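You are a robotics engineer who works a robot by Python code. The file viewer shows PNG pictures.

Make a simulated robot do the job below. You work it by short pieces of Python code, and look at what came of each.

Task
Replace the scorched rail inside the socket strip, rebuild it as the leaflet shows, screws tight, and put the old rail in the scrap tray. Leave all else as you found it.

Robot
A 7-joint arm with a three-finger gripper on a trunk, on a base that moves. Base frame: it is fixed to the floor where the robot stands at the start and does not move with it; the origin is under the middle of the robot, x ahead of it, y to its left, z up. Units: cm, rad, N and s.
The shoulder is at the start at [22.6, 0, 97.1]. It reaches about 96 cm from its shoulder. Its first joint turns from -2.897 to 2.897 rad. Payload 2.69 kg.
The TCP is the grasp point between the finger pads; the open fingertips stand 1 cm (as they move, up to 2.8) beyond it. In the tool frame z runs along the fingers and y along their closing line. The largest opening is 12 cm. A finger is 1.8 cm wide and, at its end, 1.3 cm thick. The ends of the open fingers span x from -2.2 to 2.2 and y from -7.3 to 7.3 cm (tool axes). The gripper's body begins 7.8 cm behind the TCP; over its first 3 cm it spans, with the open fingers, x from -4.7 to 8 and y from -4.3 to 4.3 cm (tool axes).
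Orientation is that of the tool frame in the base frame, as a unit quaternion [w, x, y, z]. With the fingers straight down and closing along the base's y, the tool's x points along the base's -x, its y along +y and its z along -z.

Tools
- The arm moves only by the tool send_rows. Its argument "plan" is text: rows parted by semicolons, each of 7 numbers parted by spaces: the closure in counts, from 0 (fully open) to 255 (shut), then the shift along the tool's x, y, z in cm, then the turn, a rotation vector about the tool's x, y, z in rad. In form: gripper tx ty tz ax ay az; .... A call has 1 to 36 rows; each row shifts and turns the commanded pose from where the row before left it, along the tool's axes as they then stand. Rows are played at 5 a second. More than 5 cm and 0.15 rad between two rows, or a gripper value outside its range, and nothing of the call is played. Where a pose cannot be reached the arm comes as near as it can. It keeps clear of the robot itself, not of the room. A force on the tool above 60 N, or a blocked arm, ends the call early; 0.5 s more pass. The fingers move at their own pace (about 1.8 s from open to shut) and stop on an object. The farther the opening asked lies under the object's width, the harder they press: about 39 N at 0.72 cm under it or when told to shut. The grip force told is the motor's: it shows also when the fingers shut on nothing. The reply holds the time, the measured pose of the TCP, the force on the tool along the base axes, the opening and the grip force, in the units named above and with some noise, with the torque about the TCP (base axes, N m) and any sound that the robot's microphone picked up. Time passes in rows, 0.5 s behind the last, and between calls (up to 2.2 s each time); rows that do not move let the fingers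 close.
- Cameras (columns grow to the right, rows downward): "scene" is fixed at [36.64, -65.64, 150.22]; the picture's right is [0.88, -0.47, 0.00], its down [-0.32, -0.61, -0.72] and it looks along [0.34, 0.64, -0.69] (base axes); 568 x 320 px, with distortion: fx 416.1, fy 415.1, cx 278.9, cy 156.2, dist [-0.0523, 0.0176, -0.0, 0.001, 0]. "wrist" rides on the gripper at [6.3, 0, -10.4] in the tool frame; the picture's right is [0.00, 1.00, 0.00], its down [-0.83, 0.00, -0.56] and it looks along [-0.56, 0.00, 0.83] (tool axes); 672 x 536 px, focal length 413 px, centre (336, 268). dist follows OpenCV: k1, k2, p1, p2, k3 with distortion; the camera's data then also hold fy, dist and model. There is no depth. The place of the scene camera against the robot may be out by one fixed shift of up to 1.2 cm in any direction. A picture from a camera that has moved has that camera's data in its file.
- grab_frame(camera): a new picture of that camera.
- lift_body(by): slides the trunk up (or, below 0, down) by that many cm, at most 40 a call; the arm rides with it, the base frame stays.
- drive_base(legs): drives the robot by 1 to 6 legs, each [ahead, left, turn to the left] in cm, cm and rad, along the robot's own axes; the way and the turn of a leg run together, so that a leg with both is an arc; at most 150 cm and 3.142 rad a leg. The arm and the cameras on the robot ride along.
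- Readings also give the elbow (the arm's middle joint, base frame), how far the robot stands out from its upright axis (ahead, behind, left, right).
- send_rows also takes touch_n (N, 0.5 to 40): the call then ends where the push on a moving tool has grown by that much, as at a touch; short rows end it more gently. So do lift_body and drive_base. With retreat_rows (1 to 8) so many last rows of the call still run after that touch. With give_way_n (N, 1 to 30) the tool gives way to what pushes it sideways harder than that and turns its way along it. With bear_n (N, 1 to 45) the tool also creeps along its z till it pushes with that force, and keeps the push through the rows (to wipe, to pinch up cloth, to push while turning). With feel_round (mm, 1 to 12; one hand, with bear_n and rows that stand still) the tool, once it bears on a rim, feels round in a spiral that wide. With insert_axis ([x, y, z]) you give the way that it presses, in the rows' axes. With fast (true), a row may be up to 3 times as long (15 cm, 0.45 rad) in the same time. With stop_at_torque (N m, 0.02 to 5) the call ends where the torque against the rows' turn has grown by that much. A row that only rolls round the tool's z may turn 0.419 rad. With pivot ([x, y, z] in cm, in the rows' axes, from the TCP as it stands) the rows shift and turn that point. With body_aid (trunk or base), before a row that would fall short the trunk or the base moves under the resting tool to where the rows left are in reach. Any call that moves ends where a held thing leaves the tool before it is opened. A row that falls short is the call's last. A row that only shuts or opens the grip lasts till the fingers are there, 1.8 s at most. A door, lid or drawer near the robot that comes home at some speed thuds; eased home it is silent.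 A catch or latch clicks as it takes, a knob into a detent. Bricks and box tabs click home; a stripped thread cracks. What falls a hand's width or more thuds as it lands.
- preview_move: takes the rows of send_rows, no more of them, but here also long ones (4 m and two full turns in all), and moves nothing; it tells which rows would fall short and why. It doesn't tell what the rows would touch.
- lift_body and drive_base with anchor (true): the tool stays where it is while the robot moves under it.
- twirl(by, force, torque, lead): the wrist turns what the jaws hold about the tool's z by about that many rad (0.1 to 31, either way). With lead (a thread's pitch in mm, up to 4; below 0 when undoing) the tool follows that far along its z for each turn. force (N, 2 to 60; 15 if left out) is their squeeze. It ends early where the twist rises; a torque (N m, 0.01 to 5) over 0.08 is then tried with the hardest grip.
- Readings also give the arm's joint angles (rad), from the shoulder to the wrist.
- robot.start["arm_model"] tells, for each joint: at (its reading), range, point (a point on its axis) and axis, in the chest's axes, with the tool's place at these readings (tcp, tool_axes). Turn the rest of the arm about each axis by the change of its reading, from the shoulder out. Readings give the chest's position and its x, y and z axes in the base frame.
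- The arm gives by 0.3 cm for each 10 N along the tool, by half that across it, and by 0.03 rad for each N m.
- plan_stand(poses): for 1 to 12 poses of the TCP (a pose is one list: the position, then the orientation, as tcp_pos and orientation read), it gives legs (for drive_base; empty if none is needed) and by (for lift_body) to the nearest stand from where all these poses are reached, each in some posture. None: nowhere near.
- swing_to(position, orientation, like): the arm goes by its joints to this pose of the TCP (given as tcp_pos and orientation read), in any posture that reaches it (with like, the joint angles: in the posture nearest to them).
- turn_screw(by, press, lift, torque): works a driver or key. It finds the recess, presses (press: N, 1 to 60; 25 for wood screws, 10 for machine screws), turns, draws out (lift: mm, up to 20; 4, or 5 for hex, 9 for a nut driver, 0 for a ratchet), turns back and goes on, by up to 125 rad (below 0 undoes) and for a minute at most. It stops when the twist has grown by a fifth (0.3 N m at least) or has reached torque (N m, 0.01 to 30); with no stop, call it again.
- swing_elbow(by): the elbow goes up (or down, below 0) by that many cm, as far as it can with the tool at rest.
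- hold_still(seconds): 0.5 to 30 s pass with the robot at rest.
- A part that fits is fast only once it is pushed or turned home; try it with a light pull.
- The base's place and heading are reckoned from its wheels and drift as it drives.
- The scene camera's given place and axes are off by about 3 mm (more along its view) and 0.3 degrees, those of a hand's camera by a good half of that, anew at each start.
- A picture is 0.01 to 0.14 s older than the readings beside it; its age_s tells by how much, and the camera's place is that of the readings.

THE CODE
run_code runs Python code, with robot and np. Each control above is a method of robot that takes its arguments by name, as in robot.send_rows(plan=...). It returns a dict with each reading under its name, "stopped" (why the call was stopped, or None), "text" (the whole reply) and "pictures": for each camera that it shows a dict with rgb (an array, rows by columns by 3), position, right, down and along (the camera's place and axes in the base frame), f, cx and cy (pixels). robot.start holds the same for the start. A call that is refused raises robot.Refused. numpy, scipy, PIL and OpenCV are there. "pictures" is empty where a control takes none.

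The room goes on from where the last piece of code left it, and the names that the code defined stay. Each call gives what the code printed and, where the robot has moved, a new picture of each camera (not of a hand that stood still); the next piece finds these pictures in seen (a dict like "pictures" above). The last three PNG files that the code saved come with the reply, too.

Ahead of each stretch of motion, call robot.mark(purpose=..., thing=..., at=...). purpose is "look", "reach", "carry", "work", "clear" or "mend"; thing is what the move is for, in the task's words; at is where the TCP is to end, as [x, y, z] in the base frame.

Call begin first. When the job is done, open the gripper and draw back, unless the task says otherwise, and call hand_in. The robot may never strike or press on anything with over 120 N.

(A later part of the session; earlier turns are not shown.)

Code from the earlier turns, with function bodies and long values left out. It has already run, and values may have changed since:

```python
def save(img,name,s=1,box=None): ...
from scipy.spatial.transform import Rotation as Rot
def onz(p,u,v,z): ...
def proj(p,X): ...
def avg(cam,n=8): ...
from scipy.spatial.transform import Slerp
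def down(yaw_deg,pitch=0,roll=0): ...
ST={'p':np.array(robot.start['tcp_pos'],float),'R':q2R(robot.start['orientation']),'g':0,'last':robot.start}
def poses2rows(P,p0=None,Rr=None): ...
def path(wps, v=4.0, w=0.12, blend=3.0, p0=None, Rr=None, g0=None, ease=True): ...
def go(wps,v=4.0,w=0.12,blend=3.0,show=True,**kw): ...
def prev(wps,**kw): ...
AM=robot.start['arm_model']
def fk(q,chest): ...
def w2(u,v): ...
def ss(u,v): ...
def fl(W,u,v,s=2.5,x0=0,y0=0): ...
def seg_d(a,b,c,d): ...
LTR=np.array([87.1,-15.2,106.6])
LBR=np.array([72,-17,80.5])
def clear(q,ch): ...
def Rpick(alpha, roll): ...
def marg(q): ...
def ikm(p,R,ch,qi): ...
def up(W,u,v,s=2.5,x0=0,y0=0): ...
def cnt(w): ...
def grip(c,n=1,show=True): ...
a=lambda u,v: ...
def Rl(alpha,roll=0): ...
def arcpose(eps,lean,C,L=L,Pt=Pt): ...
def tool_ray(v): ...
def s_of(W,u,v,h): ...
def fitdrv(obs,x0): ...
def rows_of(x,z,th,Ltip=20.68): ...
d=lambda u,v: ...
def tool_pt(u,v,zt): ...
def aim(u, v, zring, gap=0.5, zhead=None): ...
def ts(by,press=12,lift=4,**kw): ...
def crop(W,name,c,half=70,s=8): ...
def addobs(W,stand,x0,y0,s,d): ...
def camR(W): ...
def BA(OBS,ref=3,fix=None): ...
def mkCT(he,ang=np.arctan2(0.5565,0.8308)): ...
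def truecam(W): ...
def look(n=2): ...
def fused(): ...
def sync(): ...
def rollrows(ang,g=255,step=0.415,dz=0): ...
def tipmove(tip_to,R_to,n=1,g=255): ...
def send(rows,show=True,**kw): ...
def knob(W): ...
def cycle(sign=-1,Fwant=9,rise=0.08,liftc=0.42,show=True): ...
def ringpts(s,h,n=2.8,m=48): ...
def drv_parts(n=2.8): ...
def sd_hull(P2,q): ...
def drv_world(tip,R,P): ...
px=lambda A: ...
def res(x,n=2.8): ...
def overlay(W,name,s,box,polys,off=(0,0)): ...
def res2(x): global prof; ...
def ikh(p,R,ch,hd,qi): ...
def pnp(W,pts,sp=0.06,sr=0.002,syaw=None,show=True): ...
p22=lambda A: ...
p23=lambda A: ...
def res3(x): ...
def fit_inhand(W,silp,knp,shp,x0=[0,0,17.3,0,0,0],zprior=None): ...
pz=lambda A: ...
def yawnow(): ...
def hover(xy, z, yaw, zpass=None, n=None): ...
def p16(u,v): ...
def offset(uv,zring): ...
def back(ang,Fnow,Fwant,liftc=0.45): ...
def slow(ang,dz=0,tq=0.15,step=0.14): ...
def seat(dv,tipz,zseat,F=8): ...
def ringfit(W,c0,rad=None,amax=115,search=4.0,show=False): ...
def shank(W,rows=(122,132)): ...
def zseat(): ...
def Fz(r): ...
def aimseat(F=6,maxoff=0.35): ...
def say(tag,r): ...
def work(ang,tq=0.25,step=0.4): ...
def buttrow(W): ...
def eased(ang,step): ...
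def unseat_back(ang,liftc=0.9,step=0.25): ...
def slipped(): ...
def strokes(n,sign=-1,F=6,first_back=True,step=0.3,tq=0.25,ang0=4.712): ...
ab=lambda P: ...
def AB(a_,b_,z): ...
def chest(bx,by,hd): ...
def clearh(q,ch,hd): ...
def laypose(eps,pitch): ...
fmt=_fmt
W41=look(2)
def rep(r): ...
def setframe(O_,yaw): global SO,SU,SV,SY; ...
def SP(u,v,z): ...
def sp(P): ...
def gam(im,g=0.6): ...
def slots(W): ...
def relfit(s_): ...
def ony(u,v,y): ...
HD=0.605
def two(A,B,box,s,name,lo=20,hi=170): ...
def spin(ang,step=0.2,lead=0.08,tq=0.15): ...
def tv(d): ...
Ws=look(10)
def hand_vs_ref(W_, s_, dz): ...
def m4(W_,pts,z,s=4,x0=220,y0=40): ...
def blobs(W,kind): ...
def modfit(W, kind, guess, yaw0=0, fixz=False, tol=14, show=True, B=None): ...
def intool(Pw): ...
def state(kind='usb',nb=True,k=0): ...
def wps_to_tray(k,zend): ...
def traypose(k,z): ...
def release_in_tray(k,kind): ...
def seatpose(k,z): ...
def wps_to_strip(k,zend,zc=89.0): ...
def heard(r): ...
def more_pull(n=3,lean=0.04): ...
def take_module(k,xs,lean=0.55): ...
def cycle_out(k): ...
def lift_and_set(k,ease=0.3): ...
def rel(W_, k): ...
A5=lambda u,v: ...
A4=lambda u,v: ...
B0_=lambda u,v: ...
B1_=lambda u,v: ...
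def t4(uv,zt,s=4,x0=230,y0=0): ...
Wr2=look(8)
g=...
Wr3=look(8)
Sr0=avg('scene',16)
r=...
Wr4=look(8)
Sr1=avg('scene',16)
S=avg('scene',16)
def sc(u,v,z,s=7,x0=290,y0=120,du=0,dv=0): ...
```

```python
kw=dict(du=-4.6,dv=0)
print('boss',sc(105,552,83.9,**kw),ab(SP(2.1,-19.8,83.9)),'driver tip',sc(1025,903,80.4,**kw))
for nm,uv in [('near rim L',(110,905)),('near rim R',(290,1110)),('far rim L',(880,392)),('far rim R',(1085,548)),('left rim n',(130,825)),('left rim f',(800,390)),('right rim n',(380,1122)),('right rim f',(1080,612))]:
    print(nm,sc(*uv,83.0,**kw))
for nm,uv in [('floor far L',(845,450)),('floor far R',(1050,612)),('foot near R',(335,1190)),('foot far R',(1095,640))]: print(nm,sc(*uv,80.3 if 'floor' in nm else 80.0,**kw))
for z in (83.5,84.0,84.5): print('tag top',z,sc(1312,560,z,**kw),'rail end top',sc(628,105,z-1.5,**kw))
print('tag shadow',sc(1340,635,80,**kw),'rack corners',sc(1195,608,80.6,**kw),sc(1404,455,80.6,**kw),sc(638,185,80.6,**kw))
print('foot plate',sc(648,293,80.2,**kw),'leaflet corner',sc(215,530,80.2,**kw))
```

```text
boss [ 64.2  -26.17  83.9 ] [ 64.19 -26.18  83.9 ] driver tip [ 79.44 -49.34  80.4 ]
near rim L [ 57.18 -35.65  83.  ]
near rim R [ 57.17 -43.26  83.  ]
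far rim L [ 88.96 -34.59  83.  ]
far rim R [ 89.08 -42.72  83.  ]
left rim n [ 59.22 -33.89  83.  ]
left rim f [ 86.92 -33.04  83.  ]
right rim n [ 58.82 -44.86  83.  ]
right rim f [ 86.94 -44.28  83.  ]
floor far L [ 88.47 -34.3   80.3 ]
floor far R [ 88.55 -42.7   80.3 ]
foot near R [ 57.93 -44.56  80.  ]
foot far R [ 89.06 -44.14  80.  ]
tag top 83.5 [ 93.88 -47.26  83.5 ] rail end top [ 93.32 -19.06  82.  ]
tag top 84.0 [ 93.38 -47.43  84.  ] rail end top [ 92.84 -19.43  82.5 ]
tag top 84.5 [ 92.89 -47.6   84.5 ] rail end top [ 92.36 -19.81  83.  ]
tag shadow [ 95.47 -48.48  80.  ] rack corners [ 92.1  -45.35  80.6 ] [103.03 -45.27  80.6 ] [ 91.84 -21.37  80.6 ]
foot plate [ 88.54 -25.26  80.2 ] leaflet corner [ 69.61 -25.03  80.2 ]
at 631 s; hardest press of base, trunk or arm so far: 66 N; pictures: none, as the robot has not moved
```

```python
p0=ST['p'].copy(); zc=90.6
SCP=AB(60.3,-41.4,84.7); SCY=197.3
wps=[(np.r_[p0[:2],zc],None,None),(AB(60.3,-12,zc),down(112),None),(AB(60.3,-33,zc),down(160),None),(np.r_[SCP[:2],89.6],down(SCY),None),(np.r_[SCP[:2],87.9],down(SCY),None)]
q=np.array(ST['last']['joint angles']); CH=np.array(ST['last']['chest position'])
for pp,RR,_ in path(wps,3.5,0.10,2.5):
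    q,e=ikh(pp,RR,CH,HD,q); tip=pp+RR.apply([28.2,0,4.0]); t0=pp+RR.apply([0,0,4.0]); cam=pp+RR.apply([9,0,-10.4])
    print(np.round(ab(pp),1),'tip',np.round(ab(tip)[:2],1),np.round(q[[0,1,3,5,6]],2),e,np.round(clearh(q,CH,HD),1),'rail %.1f cam %.1f'%(seg_d(t0,tip,LTR,LBR),seg_d(cam,cam+[0,0,1],LTR,LBR)))
prev(wps,v=3.5,w=0.10,blend=2.5)
```

```text
[60.7  4.  89.2] tip [ 61.  -24.2] [-0.87  1.85  2.34  1.49  0.55] 0.0 [45.5 24.7 20. ] rail 9.8 cam 27.1
[60.6  2.  90.6] tip [ 61.8 -26.2] [-0.82  1.86  2.34  1.51  0.46] 0.0 [44.6 25.2 21.8] rail 9.6 cam 25.9
[60.6 -1.4 90.6] tip [ 63.2 -29.5] [-0.72  1.86  2.34  1.51  0.31] 0.0 [42.2 25.2 24.1] rail 8.6 cam 23.3
[60.5 -4.7 90.6] tip [ 64.6 -32.7] [-0.61  1.86  2.34  1.51  0.16] 0.0 [39.2 25.3 24.1] rail 8.0 cam 20.9
[60.4 -8.1 90.6] tip [ 65.9 -35.8] [-0.5   1.86  2.32  1.51  0.01] 0.0 [36.  25.3 24.2] rail 7.6 cam 18.8
[ 60.3 -11.4  90.6] tip [ 67.3 -38.7] [-0.39  1.86  2.29  1.52 -0.12] 0.0 [33.  25.4 22.3] rail 7.4 cam 17.2
[ 60.3 -14.   90.6] tip [ 69.6 -40.6] [-0.3   1.86  2.26  1.52 -0.27] 0.0 [30.8 25.4 20.6] rail 6.9 cam 15.9
[ 60.3 -16.4  90.6] tip [ 72.2 -42. ] [-0.22  1.86  2.23  1.52 -0.41] 0.0 [29.  25.4 19.3] rail 6.5 cam 14.9
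[ 60.3 -18.8  90.6] tip [ 74.6 -43.2] [-0.15  1.86  2.2   1.52 -0.55] 0.0 [27.6 25.4 18.2] rail 6.4 cam 14.1
[ 60.3 -21.3  90.6] tip [ 76.8 -44.1] [-0.07  1.86  2.16  1.52 -0.68] 0.0 [26.5 25.2 17.4] rail 6.7 cam 13.7
[ 60.3 -23.7  90.6] tip [ 78.9 -44.8] [ 0.01  1.86  2.11  1.53 -0.8 ] 0.0 [25.8 24.8 16.9] rail 7.2 cam 13.6
[ 60.3 -26.1  90.6] tip [ 80.9 -45.4] [ 0.08  1.86  2.06  1.53 -0.92] 0.0 [25.3 24.7 16.8] rail 8.0 cam 13.8
[ 60.3 -28.5  90.6] tip [ 82.6 -45.7] [ 0.15  1.86  2.01  1.53 -1.04] 0.0 [24.6 24.6 16.9] rail 9.0 cam 14.3
[ 60.3 -30.9  90.6] tip [ 84.2 -45.9] [ 0.22  1.86  1.96  1.53 -1.15] 0.0 [24.1 24.1 17.4] rail 10.3 cam 15.0
[ 60.3 -33.   90.6] tip [ 85.5 -45.6] [ 0.29  1.86  1.9   1.53 -1.25] 0.0 [23.8 23.8 18.1] rail 11.5 cam 15.6
[ 60.3 -34.4  90.4] tip [ 86.6 -44.5] [ 0.33  1.86  1.87  1.53 -1.35] 0.0 [23.7 23.7 18.6] rail 12.0 cam 15.8
[ 60.3 -35.6  90.3] tip [ 87.5 -43.2] [ 0.36  1.86  1.84  1.53 -1.45] 0.0 [23.6 23.6 19.2] rail 12.4 cam 15.9
[ 60.3 -36.9  90.1] tip [ 88.1 -41.8] [ 0.4   1.86  1.8   1.53 -1.54] 0.0 [23.6 23.6 19.7] rail 12.8 cam 16.0
[ 60.3 -38.1  90. ] tip [ 88.4 -40.4] [ 0.43  1.86  1.77  1.52 -1.64] 0.0 [23.6 23.6 20.4] rail 13.0 cam 16.2
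[ 60.3 -39.4  89.8] tip [ 88.5 -38.9] [ 0.47  1.86  1.73  1.52 -1.73] 0.0 [23.7 23.7 21.1] rail 13.1 cam 16.4
[ 60.3 -40.6  89.7] tip [ 88.3 -37.4] [ 0.51  1.86  1.7   1.52 -1.83] 0.0 [23.8 23.8 21.8] rail 13.1 cam 16.7
[ 60.3 -41.4  89. ] tip [ 88.1 -36.5] [ 0.53  1.86  1.68  1.51 -1.89] 0.0 [23.7 23.5 22.1] rail 13.0 cam 16.8
[ 60.3 -41.4  87.9] tip [ 88.1 -36.5] [ 0.53  1.85  1.68  1.49 -1.89] 0.0 [23.4 23.1 21.7] rail 13.2 cam 16.5
23 rows
every row is in reach
at 631 s; hardest press of base, trunk or arm so far: 66 N; pictures: scene, wrist
```

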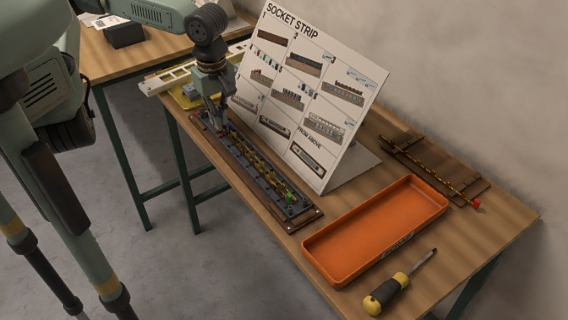

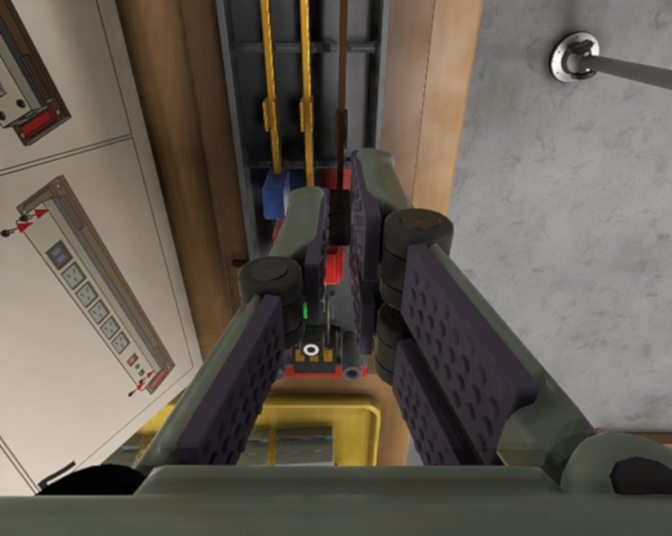

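```python
robot.mark(purpose='carry',thing='scorched rail',at=list(map(float,SCP)))
r=go(wps,v=3.5,w=0.10,blend=2.5,show=False); sync(); rep(r)
Wr5=look(6); S=avg('scene',16)
save(gam(Wr5['rgb'],0.7),'w.png',1.5)
save(gam(S['rgb'],0.8),'s.png',7,(290,120,500,310))
tip=ST['p']+ST['R'].apply([28.15,0.1,4.0]); print(ab(tip),(proj(S,tip)+[4.6,0]-[290,120]+.5)*7)
print(np.round([proj(Wr5,AB(57.2,b_,83))*1.5 for b_ in (-36,-39,-43)]))
```

```text
t 635.9 ab [ 60.07 -41.36  87.85] ypr [-162.85    0.21    0.22] F [ 0.  -0.3 -0.1] T [-0.03, 0.08, 0.03] w 0.83 gf 30.6 q [ 0.53  1.88  1.69  1.45 -1.88] 
[ 87.84 -36.66  83.96] [913.18 425.42]
[[294. 348.]
 [402. 364.]
 [540. 385.]]
at 636 s; hardest press of base, trunk or arm so far: 66 N; pictures: scene, wrist, w.png, s.png
```

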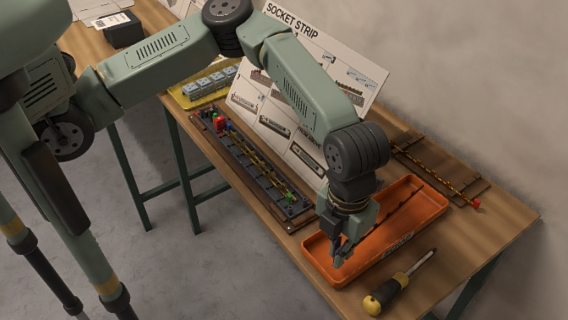

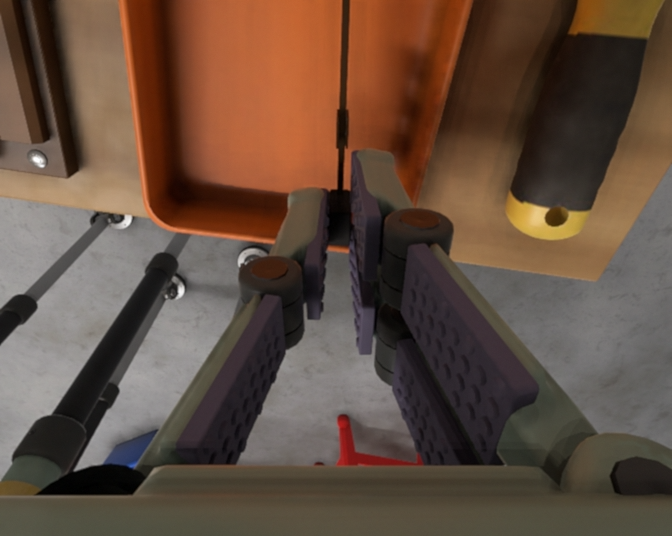

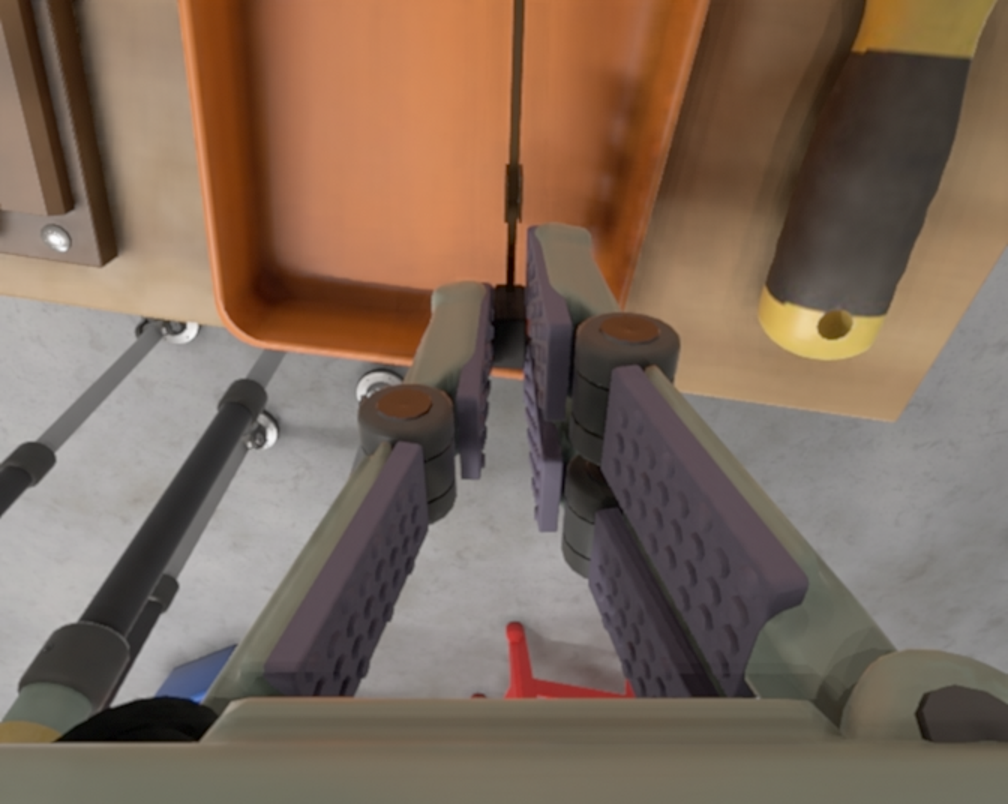

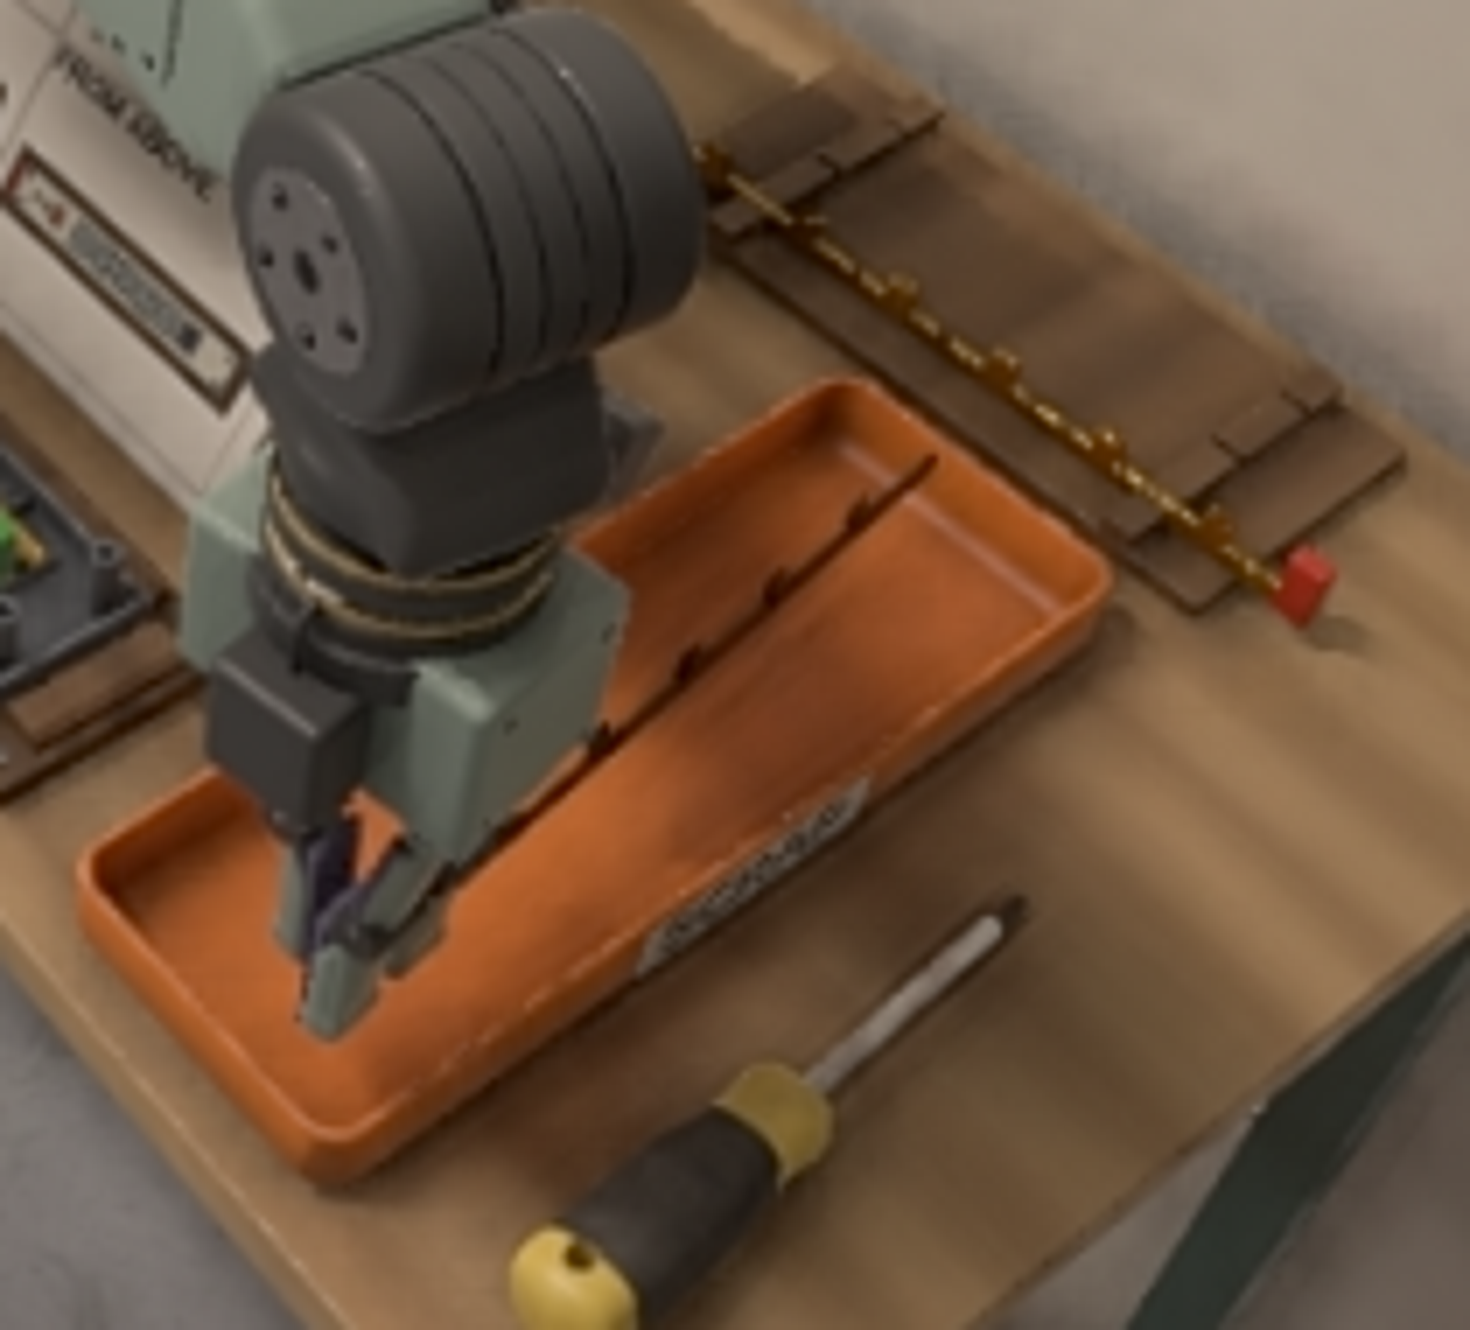

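```python
g=ST['g']; R_=down(SCY); P_=AB(60.15,-40.9,0)
r=send(poses2rows([(P_+[0,0,87.0],R_,g),(P_+[0,0,86.0],R_,g),(P_+[0,0,85.4],R_,g)])+[fmt(g,(0,0,0.25))]*4,touch_n=2.5)
r=robot.hold_still(seconds=0.5); print(r['mean force'],r['torque'],r['tcp_pos'])
Wr6=look(6); S=avg('scene',16)
save(gam(Wr6['rgb'],0.7),'w.png',1.5)
save(gam(S['rgb'],0.8),'s.png',7,(290,120,500,310))
tip=ST['p']+ST['R'].apply([28.15,0.1,4.0]); print(ab(tip),(proj(S,tip)+[4.6,0]-[290,120]+.5)*7)
```

```text
t 638.4 ab [ 60.17 -40.83  84.73] ypr [-162.84   -0.1    -0.34] F [-1.   0.1 -1.1] T [-0.01, 0.02, -0.01] w 0.83 gf 29.9 q [ 0.53  1.85  1.71  1.41 -1.89] stopped in row 7: the force on the tool changed by as much as was asked; the commanded pose now lies on the row's line, as far along as the tool got
[0.32, -0.33, -0.74] [-0.02, 0.05, -0.01] [64.82, -32.91, 84.91]
[ 87.91 -36.09  80.68] [877.88 483.4 ]
at 639 s; hardest press of base, trunk or arm so far: 66 N; pictures: scene, wrist, w.png, s.png
```

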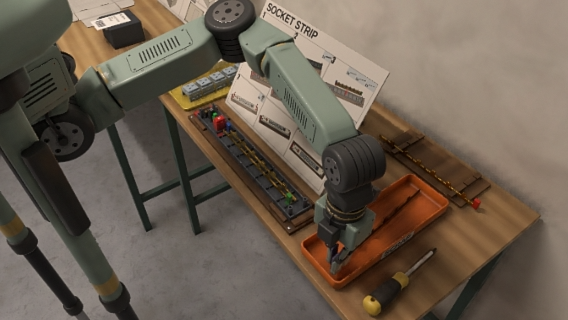

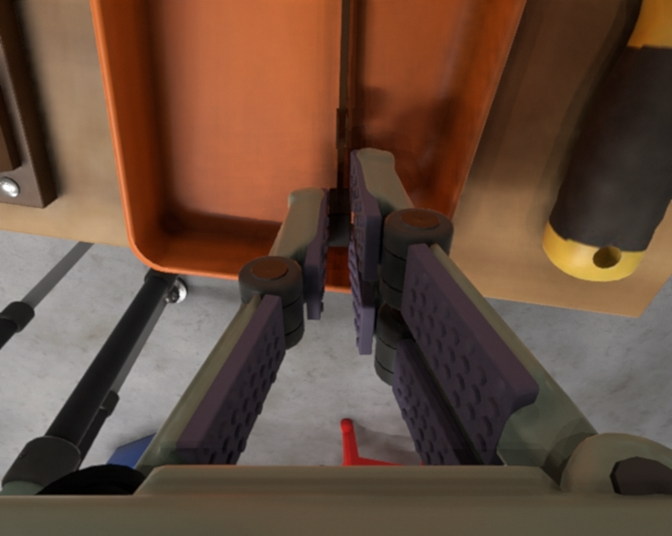

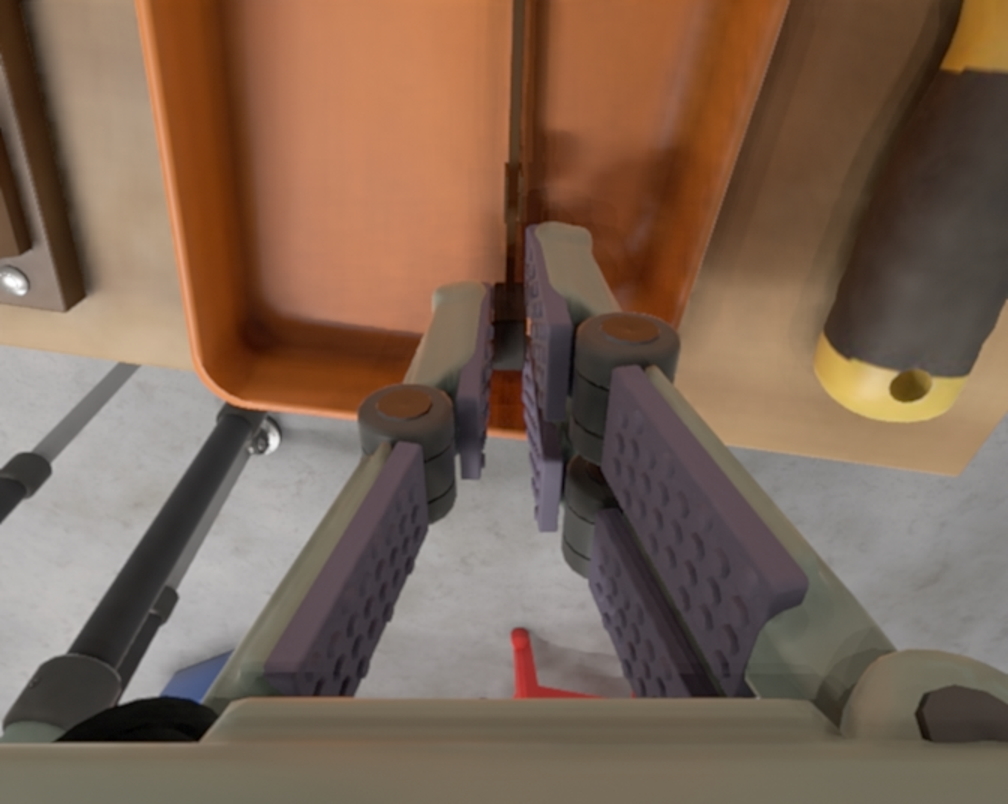

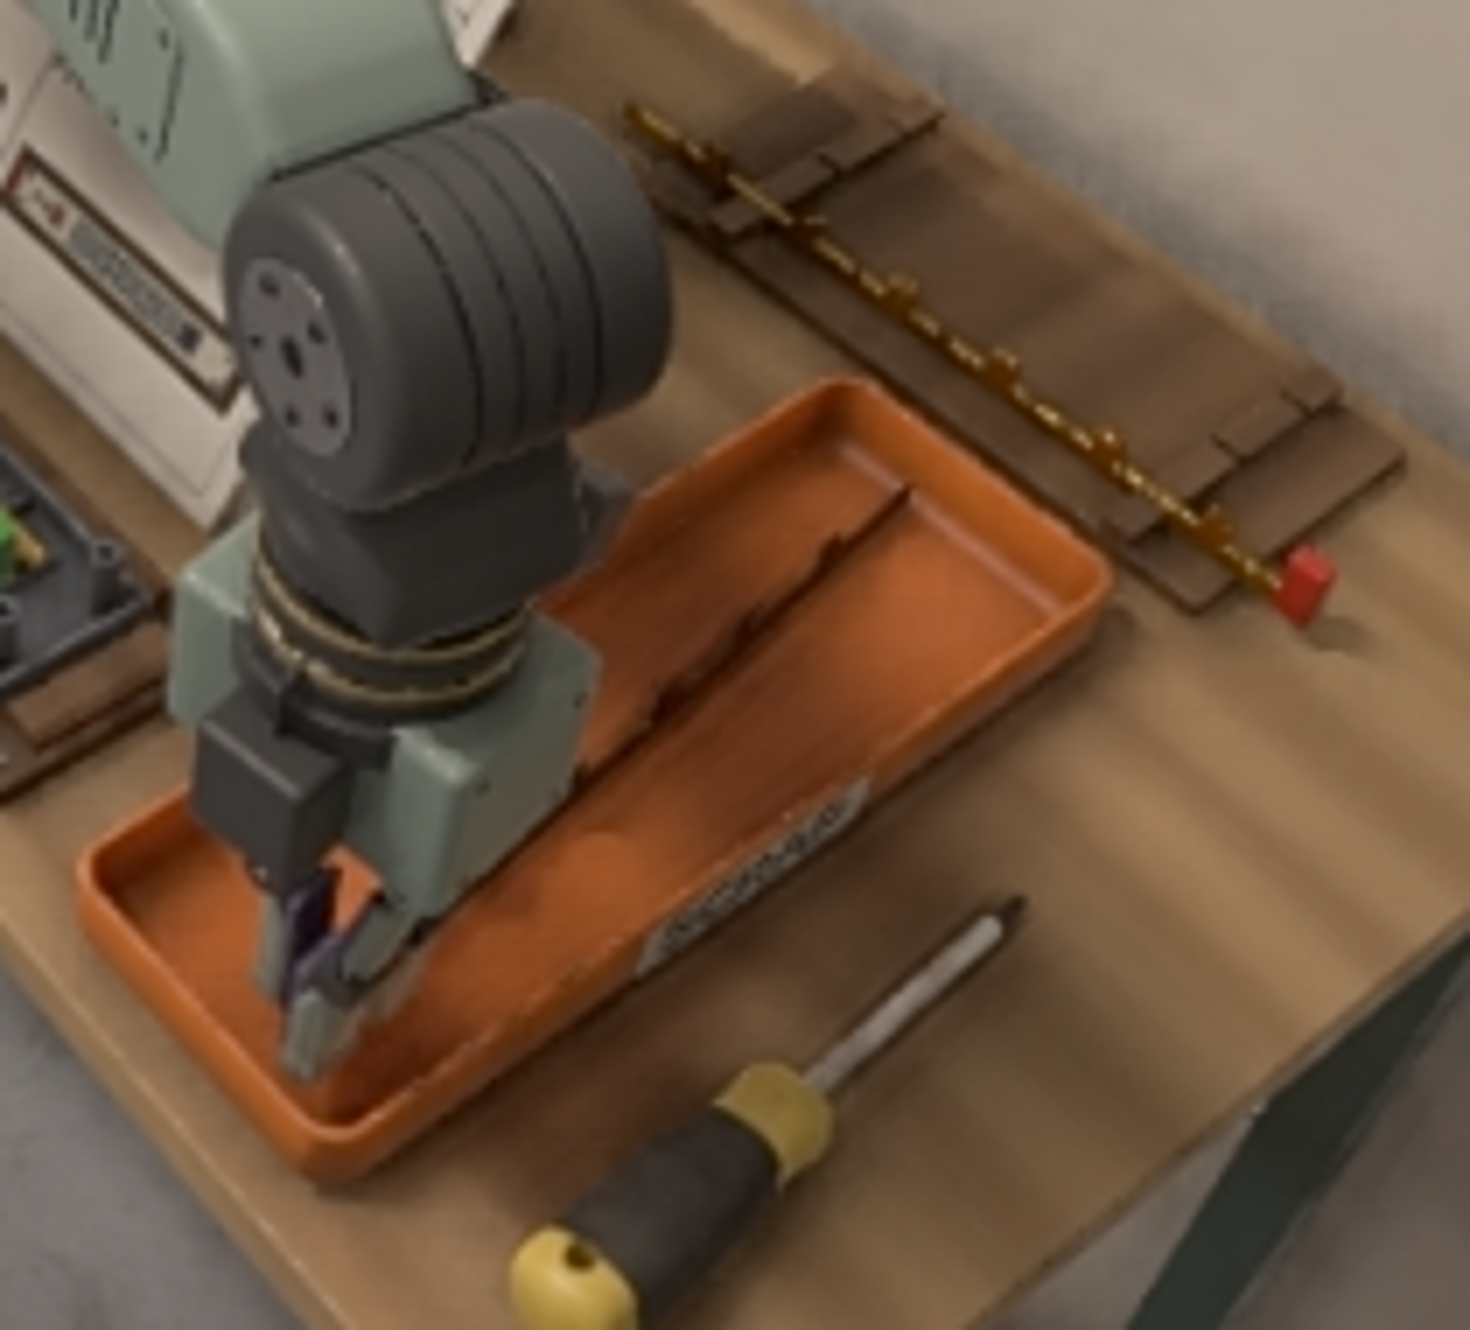

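```python
TAGN=AB(93.6,-47.4,83.8); RN_=down(277.3+1.0)
pN=np.r_[TAGN[:2],85.6]
base=np.array(ST['last']['robot x, y, heading']); print(base,ab(np.r_[base[:2],0]), ST['last']['chest position'], ST['last']['stands out'])
q0=np.array(ST['last']['joint angles'])
res=[]
for a_ in (8,12,16,20):
  for b_ in (-10,-20,-26,-32,-38):
    for hd in (0.605,0.3,0.1):
        B=AB(a_,b_,0); ch=chest(B[0],B[1],hd); q=q0.copy(); q[0]=q0[0]-0.5
        for k in (0.4,0.7,1.0):
            q,e=ikh(ST['p']+(pN+[0,0,3]-ST['p'])*k,down(197+81*k),ch,hd,q)
        c1=clearh(q,ch,hd); q2_,e2=ikh(pN,RN_,ch,hd,q); c2=clearh(q2_,ch,hd)
        if e<0.05 and e2<0.05: print(a_,b_,hd,np.round(q2_,2),np.round(np.minimum(c1,c2),1))
```

```text
[ 8.88 -8.91  0.6 ] [ 7.68 -9.97  0.  ] [19.24, -2.19, 103.81] [58.5, 30.6, 30.6, 56.5]
8 -20 0.1 [ 2.26  1.71  2.19  0.28  1.77  1.25 -0.55] [15.6  9.6 23.1]
8 -26 0.3 [ 2.43  1.71  2.19  0.3   1.77  1.25 -0.54] [15.8  9.8 23.1]
8 -26 0.1 [ 2.1   1.71  2.18  0.45  1.76  1.25 -0.55] [15.7  9.6 23.1]
8 -32 0.3 [ 2.27  1.71  2.18  0.46  1.76  1.25 -0.53] [16.  10.  23.1]
8 -32 0.1 [ 1.95  1.71  2.17  0.56  1.76  1.25 -0.52] [16.2 10.3 23.1]
8 -38 0.3 [ 2.13  1.71  2.18  0.56  1.76  1.25 -0.49] [16.7 10.8 23.1]
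8 -38 0.1 [ 1.83  1.7   2.17  0.62  1.76  1.25 -0.46] [17.2 11.5 23.1]
12 -10 0.1 [ 2.47  1.71  2.19  0.18  1.77  1.25 -0.66] [14.2  7.4 23.1]
12 -20 0.3 [ 2.49  1.71  2.19  0.39  1.76  1.25 -0.69] [13.8  6.7 23.1]
12 -20 0.1 [ 2.15  1.71  2.18  0.55  1.75  1.25 -0.71] [13.7  6.4 23.1]
12 -26 0.3 [ 2.32  1.71  2.19  0.57  1.75  1.24 -0.7 ] [13.8  6.7 23.1]
12 -26 0.1 [ 2.    1.71  2.17  0.68  1.75  1.24 -0.69] [13.9  6.8 23.1]
12 -32 0.3 [ 2.17  1.71  2.18  0.69  1.74  1.24 -0.67] [14.2  7.2 23.1]
12 -32 0.1 [ 1.86  1.71  2.17  0.77  1.74  1.25 -0.64] [14.4  7.8 23.1]
12 -38 0.3 [ 2.03  1.71  2.17  0.78  1.74  1.24 -0.62] [14.8  8.3 23.1]
12 -38 0.1 [ 1.73  1.71  2.16  0.83  1.75  1.25 -0.58] [15.3  9.1 23.1]
16 -10 0.3 [ 2.73  1.72  2.21  0.23  1.75  1.25 -0.77] [12.4  5.2 23.1]
16 -10 0.1 [ 2.36  1.71  2.19  0.46  1.75  1.25 -0.83] [10.5  3.9 23.1]
16 -20 0.3 [ 2.4   1.72  2.19  0.63  1.74  1.24 -0.84] [10.3  3.8 23.1]
16 -20 0.1 [ 2.08  1.72  2.18  0.76  1.73  1.24 -0.84] [10.1  3.7 23.1]
16 -26 0.3 [ 2.24  1.72  2.18  0.77  1.73  1.23 -0.83] [10.6  4.1 23.1]
16 -26 0.1 [ 1.92  1.72  2.17  0.87  1.73  1.24 -0.81] [11.1  4.4 23.1]
16 -32 0.3 [ 2.09  1.72  2.17  0.88  1.73  1.23 -0.79] [11.8  4.9 23.1]
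16 -32 0.1 [ 1.78  1.71  2.16  0.96  1.73  1.24 -0.75] [12.7  5.5 23.1]
16 -38 0.3 [ 1.95  1.72  2.16  0.96  1.72  1.23 -0.73] [13.5  6.1 23.1]
16 -38 0.1 [ 1.65  1.71  2.15  1.02  1.73  1.24 -0.68] [14.   7.1 23.1]
20 -10 0.3 [ 2.64  1.73  2.21  0.48  1.73  1.23 -0.93] [ 7.5  2.1 23.1]
20 -10 0.1 [ 2.29  1.72  2.19  0.66  1.74  1.24 -0.97] [ 6.2  1.4 23.1]
20 -20 0.3 [ 2.34  1.73  2.19  0.81  1.72  1.23 -0.96] [ 6.3  1.6 23.1]
20 -20 0.1 [ 2.02  1.73  2.17  0.93  1.72  1.23 -0.96] [ 6.5  1.6 23.1]
20 -26 0.3 [ 2.18  1.73  2.18  0.95  1.71  1.22 -0.94] [ 7.1  2.  23.1]
20 -26 0.1 [ 1.86  1.73  2.16  1.04  1.71  1.23 -0.92] [ 7.8  2.3 23.1]
20 -32 0.3 [ 2.03  1.73  2.17  1.05  1.71  1.22 -0.89] [ 8.5  2.8 23.1]
20 -32 0.1 [ 1.72  1.72  2.15  1.13  1.71  1.23 -0.85] [ 9.7  3.5 23.1]
20 -38 0.3 [ 1.89  1.73  2.16  1.13  1.71  1.22 -0.83] [10.6  4.1 23.1]
20 -38 0.1 [ 1.58  1.71  2.14  1.18  1.72  1.24 -0.77] [12.2  5.2 23.1]
at 639 s; hardest press of base, trunk or arm so far: 66 N; pictures: none, as the robot has not moved
```

```python
CH=np.array(ST['last']['chest position']); B0p=np.r_[base[:2],0]
pc=AB(58,-38,93); Rc_=down(235)
q=q0.copy()
for k in np.linspace(0,1,5)[1:]: q,e=ikh(ST['p']+(pc-ST['p'])*k,down(197+38*k),CH,HD,q)
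qc=q.copy(); print(qc,e)
def moved(P,R,B,hd):
    Rz=Rot.from_euler('z',hd-HD); return B+Rz.apply(P-B0p),Rz*R
for a_ in (12,16,20,23):
  for b_ in (-20,-28,-36,-44):
    for hd in (0.605,0.35):
        B=AB(a_,b_,0); ch=chest(B[0],B[1],hd); P1,R1=moved(pc,Rc_,B,hd); q=qc.copy(); sl=Slerp([0,1],Rot.concatenate([R1,RN_])); cm=np.full(3,99.)
        for k in np.linspace(0,1,7)[1:]:
            q,e=ikh(P1+(pN+[0,0,4]-P1)*k,sl(k),ch,hd,q); cm=np.minimum(cm,clearh(q,ch,hd))
        q,e=ikh(pN,RN_,ch,hd,q); cm=np.minimum(cm,clearh(q,ch,hd))
        print(a_,b_,hd,np.round(ab(P1)[:2]),np.round(q,2),e,np.round(cm,1))
```

```text
[-2.86  1.01  1.01  1.13  2.82  2.01 -0.31] 8.66
12 -20 0.605 [ 62. -48.] [-2.86  1.47  1.24  0.03  2.86  1.56 -0.67] 15.79 [14.4 14.4 28.7]
12 -20 0.35 [ 54. -60.] [-2.86  0.59 -0.05  1.39  2.86  1.71 -0.31] 29.74 [19.4  3.9  3.9]
12 -28 0.605 [ 62. -56.] [-2.86  1.48  1.26  0.03  2.86  1.66 -0.67] 21.63 [18.  18.  35.5]
12 -28 0.35 [ 54. -68.] [-2.86  0.47 -0.19  1.54  2.86  1.68 -0.13] 29.59 [23.9  4.9  4.9]
12 -36 0.605 [ 62. -64.] [-2.86  0.76  0.16  1.28  2.86  1.98 -0.39] 26.44 [20.4 12.6 12.6]
12 -36 0.35 [ 54. -76.] [-2.86  0.36 -0.32  1.65  2.86  1.64  0.02] 29.45 [28.6  7.5  7.5]
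12 -44 0.605 [ 62. -72.] [-2.86  0.56 -0.06  1.49  2.86  1.82 -0.07] 27.76 [26.5 10.1 10.1]
12 -44 0.35 [ 54. -84.] [-2.86  0.26 -0.44  1.74  2.86  1.59  0.16] 29.41 [33.5 11.2 11.2]
16 -20 0.605 [ 66. -48.] [-2.86  1.47  1.21  0.03  2.86  1.6  -0.66] 13.17 [11.  11.  28.1]
16 -20 0.35 [ 58. -60.] [-2.86  0.63  0.02  1.41  2.86  1.87 -0.44] 27.47 [15.9  6.1  6.2]
16 -28 0.605 [ 66. -56.] [-2.86  0.94  0.45  1.01  2.86  2.01 -0.65] 21.88 [12.8 12.7 18.7]
16 -28 0.35 [ 58. -68.] [-2.86  0.48 -0.15  1.59  2.86  1.81 -0.22] 27.46 [20.9  5.4  5.4]
16 -36 0.605 [ 66. -64.] [-2.86  0.74  0.2   1.32  2.86  2.01 -0.43] 23.96 [18.  13.4 13.4]
16 -36 0.35 [ 58. -76.] [-2.86  0.35 -0.29  1.71  2.86  1.74 -0.04] 27.34 [25.6  7.2  7.2]
16 -44 0.605 [ 66. -72.] [-2.86  0.58 -0.01  1.53  2.86  1.98 -0.18] 25.56 [24.2 11.3 11.3]
16 -44 0.35 [ 58. -84.] [-2.86  0.24 -0.43  1.8   2.86  1.69  0.11] 27.25 [30.4 10.6 10.6]
20 -20 0.605 [ 70. -48.] [-2.86  1.46  1.18  0.03  2.86  1.64 -0.66] 11.14 [ 7.7  7.7 27.4]
20 -20 0.35 [ 62. -60.] [-2.86  0.68  0.11  1.41  2.86  2.01 -0.58] 25.0 [12.9  8.3  9.3]
20 -28 0.605 [ 70. -56.] [-2.86  0.92  0.5   1.03  2.86  2.01 -0.68] 19.32 [10.5 10.5 20.2]
20 -28 0.35 [ 62. -68.] [-2.86  0.51 -0.09  1.62  2.86  1.95 -0.34] 25.27 [17.6  7.   7. ]
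20 -36 0.605 [ 70. -64.] [-2.86  0.7   0.23  1.37  2.86  2.01 -0.44] 21.73 [15.8 13.5 13.9]
20 -36 0.35 [ 62. -76.] [-2.86  0.34 -0.26  1.77  2.86  1.85 -0.11] 25.23 [22.4  7.3  7.3]
20 -44 0.605 [ 70. -72.] [-2.86  0.55  0.02  1.59  2.86  2.01 -0.21] 23.36 [21.9 11.5 11.5]
20 -44 0.35 [ 62. -84.] [-2.86  0.22 -0.41  1.86  2.86  1.78  0.07] 25.11 [27.2 10.3 10.3]
23 -20 0.605 [ 73. -48.] [-2.86  1.46  1.16  0.03  2.86  1.67 -0.66] 10.23 [ 5.5  5.5 26.9]
23 -20 0.35 [ 65. -60.] [-2.86  0.66  0.15  1.43  2.86  2.01 -0.61] 23.2 [10.6  7.6 10.5]
23 -28 0.605 [ 73. -56.] [-2.86  0.9   0.54  1.06  2.86  2.01 -0.7 ] 17.59 [ 9.1  9.2 21.3]
23 -28 0.35 [ 65. -68.] [-2.86  0.51 -0.04  1.64  2.86  2.01 -0.4 ] 23.57 [15.3  8.3  8.3]
23 -36 0.605 [ 73. -64.] [-2.86  0.67  0.26  1.41  2.86  2.01 -0.46] 20.24 [14.2 12.9 14.5]
23 -36 0.35 [ 65. -76.] [-2.86  0.35 -0.23  1.8   2.86  1.93 -0.16] 23.65 [20.   7.8  7.8]
23 -44 0.605 [ 73. -72.] [-2.86  0.51  0.03  1.64  2.86  2.01 -0.22] 21.87 [20.1 11.6 11.6]
23 -44 0.35 [ 65. -84.] [-2.86  0.21 -0.4   1.9   2.86  1.85  0.03] 23.52 [24.9 10.2 10.2]
at 639 s; hardest press of base, trunk or arm so far: 66 N; pictures: none, as the robot has not moved
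```

```python
qnow=np.array(ST['last']['joint angles']); q0=np.array(AM['at'])
print(ikh(ST['p'],ST['R'],CH,HD,qnow),qnow)
q=qnow.copy()
for k in np.linspace(0,1,5)[1:]: q,e=ikh(ST['p']+(pc-ST['p'])*k,down(197+38*k),CH,HD,q)
qc=q.copy(); print(qc,e)
for a_ in (12,16,20,23):
  for b_ in (-20,-28,-36,-44):
    for hd in (0.605,0.35):
        B=AB(a_,b_,0); ch=chest(B[0],B[1],hd); P1,R1=moved(pc,Rc_,B,hd); q=qc.copy(); sl=Slerp([0,1],Rot.concatenate([R1,RN_])); cm=np.full(3,99.)
        for k in np.linspace(0,1,7)[1:]:
            q,e=ikh(P1+(pN+[0,0,4]-P1)*k,sl(k),ch,hd,q); cm=np.minimum(cm,clearh(q,ch,hd))
        q,e=ikh(pN,RN_,ch,hd,q); cm=np.minimum(cm,clearh(q,ch,hd))
        if e<0.1: print(a_,b_,hd,np.round(ab(P1)[:2]),np.round(q,2),e,np.round(cm,1))
```

```text
(array([ 0.53,  1.85,  1.7 ,  1.71,  1.31,  1.41, -1.89]), np.float64(0.0)) [ 0.53  1.85  1.7   1.71  1.31  1.41 -1.89]
[ 0.44  1.86  1.47  1.8   1.26  1.6  -2.61] 0.0
12 -20 0.605 [ 62. -48.] [ 0.92  1.66  1.69  0.22  1.44  1.63 -2.25] 0.08 [18.3 11.3 21.5]
12 -20 0.35 [ 54. -60.] [ 0.28  1.71  1.68  0.89  1.4   1.58 -2.52] 0.0 [14.9  7.5 23.1]
12 -28 0.605 [ 62. -56.] [ 0.51  1.71  1.68  0.84  1.4   1.58 -2.45] 0.0 [15.7  9.  23. ]
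12 -28 0.35 [ 54. -68.] [ 0.05  1.73  1.65  1.13  1.4   1.56 -2.53] 0.0 [14.9  7.5 23.1]
12 -36 0.605 [ 62. -64.] [ 0.28  1.72  1.66  1.07  1.4   1.57 -2.46] 0.0 [16.   9.1 23.1]
12 -36 0.35 [ 54. -76.] [-0.15  1.73  1.63  1.28  1.4   1.56 -2.49] 0.0 [15.7  8.5 23.1]
12 -44 0.605 [ 62. -72.] [ 0.09  1.73  1.64  1.21  1.4   1.56 -2.4 ] 0.0 [16.9 10.1 23.1]
12 -44 0.35 [ 54. -84.] [-0.32  1.72  1.61  1.36  1.42  1.57 -2.4 ] 0.0 [16.9 10.2 23.1]
16 -20 0.605 [ 66. -48.] [ 0.66  1.71  1.69  0.8   1.39  1.58 -2.56] 0.0 [14.   6.7 21.5]
16 -20 0.35 [ 58. -60.] [ 0.19  1.73  1.67  1.13  1.38  1.55 -2.67] 0.0 [11.1  4.8 23.1]
16 -28 0.605 [ 66. -56.] [ 0.4   1.73  1.67  1.1   1.38  1.56 -2.61] 0.0 [12.9  6.  23.1]
16 -28 0.35 [ 58. -68.] [-0.03  1.74  1.64  1.33  1.39  1.54 -2.66] 0.0 [11.6  5.2 23.1]
16 -36 0.605 [ 66. -64.] [ 0.19  1.74  1.65  1.29  1.39  1.55 -2.59] 0.0 [13.6  6.6 23.1]
16 -36 0.35 [ 58. -76.] [-0.23  1.74  1.62  1.47  1.4   1.54 -2.6 ] 0.0 [13.3  6.3 23.1]
16 -44 0.605 [ 66. -72.] [ 0.01  1.74  1.62  1.41  1.39  1.55 -2.52] 0.0 [15.5  8.  23.1]
16 -44 0.35 [ 58. -84.] [-0.41  1.73  1.59  1.55  1.41  1.56 -2.5 ] 0.0 [14.8  8.2 23.1]
20 -20 0.605 [ 70. -48.] [ 0.58  1.79  1.79  1.05  1.27  1.5  -2.71] 0.0 [10.5  4.8 21.5]
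20 -20 0.35 [ 62. -60.] [ 0.15  1.89  1.83  1.32  1.2   1.41 -2.76] 0.0 [10.6  5.8 23.1]
20 -28 0.605 [ 70. -56.] [ 0.35  1.86  1.81  1.3   1.22  1.43 -2.71] 0.0 [11.3  6.  23.1]
20 -28 0.35 [ 62. -68.] [-0.08  1.88  1.76  1.51  1.25  1.41 -2.74] 0.0 [10.7  5.9 23.1]
20 -36 0.605 [ 70. -64.] [ 0.13  1.76  1.63  1.47  1.38  1.53 -2.7 ] 0.0 [10.6  4.7 23.1]
20 -36 0.35 [ 62. -76.] [-0.29  1.79  1.63  1.63  1.36  1.5  -2.7 ] 0.0 [11.   5.1 23.1]
20 -44 0.605 [ 70. -72.] [-0.07  1.75  1.61  1.59  1.39  1.53 -2.62] 0.0 [12.6  6.1 23.1]
20 -44 0.35 [ 62. -84.] [-0.48  1.74  1.57  1.71  1.41  1.55 -2.6 ] 0.0 [11.6  6.4 23.1]
23 -20 0.605 [ 73. -48.] [ 0.55  1.89  1.9   1.2   1.14  1.4  -2.77] 0.0 [ 9.8  5.8 21.6]
23 -20 0.35 [ 65. -60.] [ 0.11  1.92  1.83  1.45  1.19  1.37 -2.84] 0.0 [ 9.3  6.2 23.1]
23 -28 0.605 [ 73. -56.] [ 0.31  1.89  1.8   1.43  1.21  1.4  -2.79] 0.0 [ 9.9  5.9 23.1]
23 -28 0.35 [ 65. -68.] [-0.11  1.9   1.75  1.62  1.24  1.39 -2.82] 0.0 [ 9.3  6.  23.1]
23 -36 0.605 [ 73. -64.] [ 0.09  1.88  1.73  1.6   1.26  1.41 -2.75] 0.0 [10.   6.  23.1]
23 -36 0.35 [ 65. -76.] [-0.33  1.88  1.69  1.75  1.29  1.41 -2.75] 0.0 [ 9.7  6.  23.1]
23 -44 0.605 [ 73. -72.] [-0.11  1.76  1.6   1.71  1.38  1.52 -2.69] 0.0 [10.4  4.9 23.1]
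23 -44 0.35 [ 65. -84.] [-0.53  1.78  1.59  1.83  1.37  1.5  -2.66] 0.0 [10.6  5.7 23.1]
at 639 s; hardest press of base, trunk or arm so far: 66 N; pictures: none, as the robot has not moved
```

```python
robot.mark(purpose='clear',thing='scorched rail',at=list(map(float,ST['p']+[0,0,4])))
send([fmt(ST['g'],(0,0,0.05)),fmt(cnt(1.45))],show=False); ST['g']=cnt(1.45)
p0=ST['p'].copy(); pc=AB(66,-42,92.5)
robot.mark(purpose='reach',thing='new rail',at=list(map(float,pN)))
r=go([(np.r_[p0[:2],89.0],None,None),(pc,down(232),cnt(2.2))],v=3.0,w=0.13,blend=1.5,show=False); sync(); rep(r)
W_=look(4); save(gam(W_['rgb'],0.8),'w.png',1.5)
for nm,P in [('base now',AB(7.7,-10,0)),('new',AB(11,-34,0)),('new right edge',AB(11,-65,0)),('new front',AB(41,-34,0)),('fr',AB(33,-56,0))]: print(nm,proj(W_,P)*1.5)
S=avg('scene',12); save(gam(S['rgb'],0.8),'s.png',7,(290,120,500,310))
```

```text
t 641.6 ab [ 65.97 -41.96  92.5 ] ypr [-127.99   -0.08   -0.22] F [-0.7 -1.2 -0.9] T [-0.03, 0.0, 0.01] w 2.15 gf 0.0 q [ 0.56  1.92  1.47  1.55 -2.31] 
base now [109.53 175.13]
new [250.21 262.12]
new right edge [389.36 370.45]
new front [355.58 130.94]
fr [429.02 262.07]
at 642 s; hardest press of base, trunk or arm so far: 66 N; pictures: scene, wrist, w.png, s.png
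```

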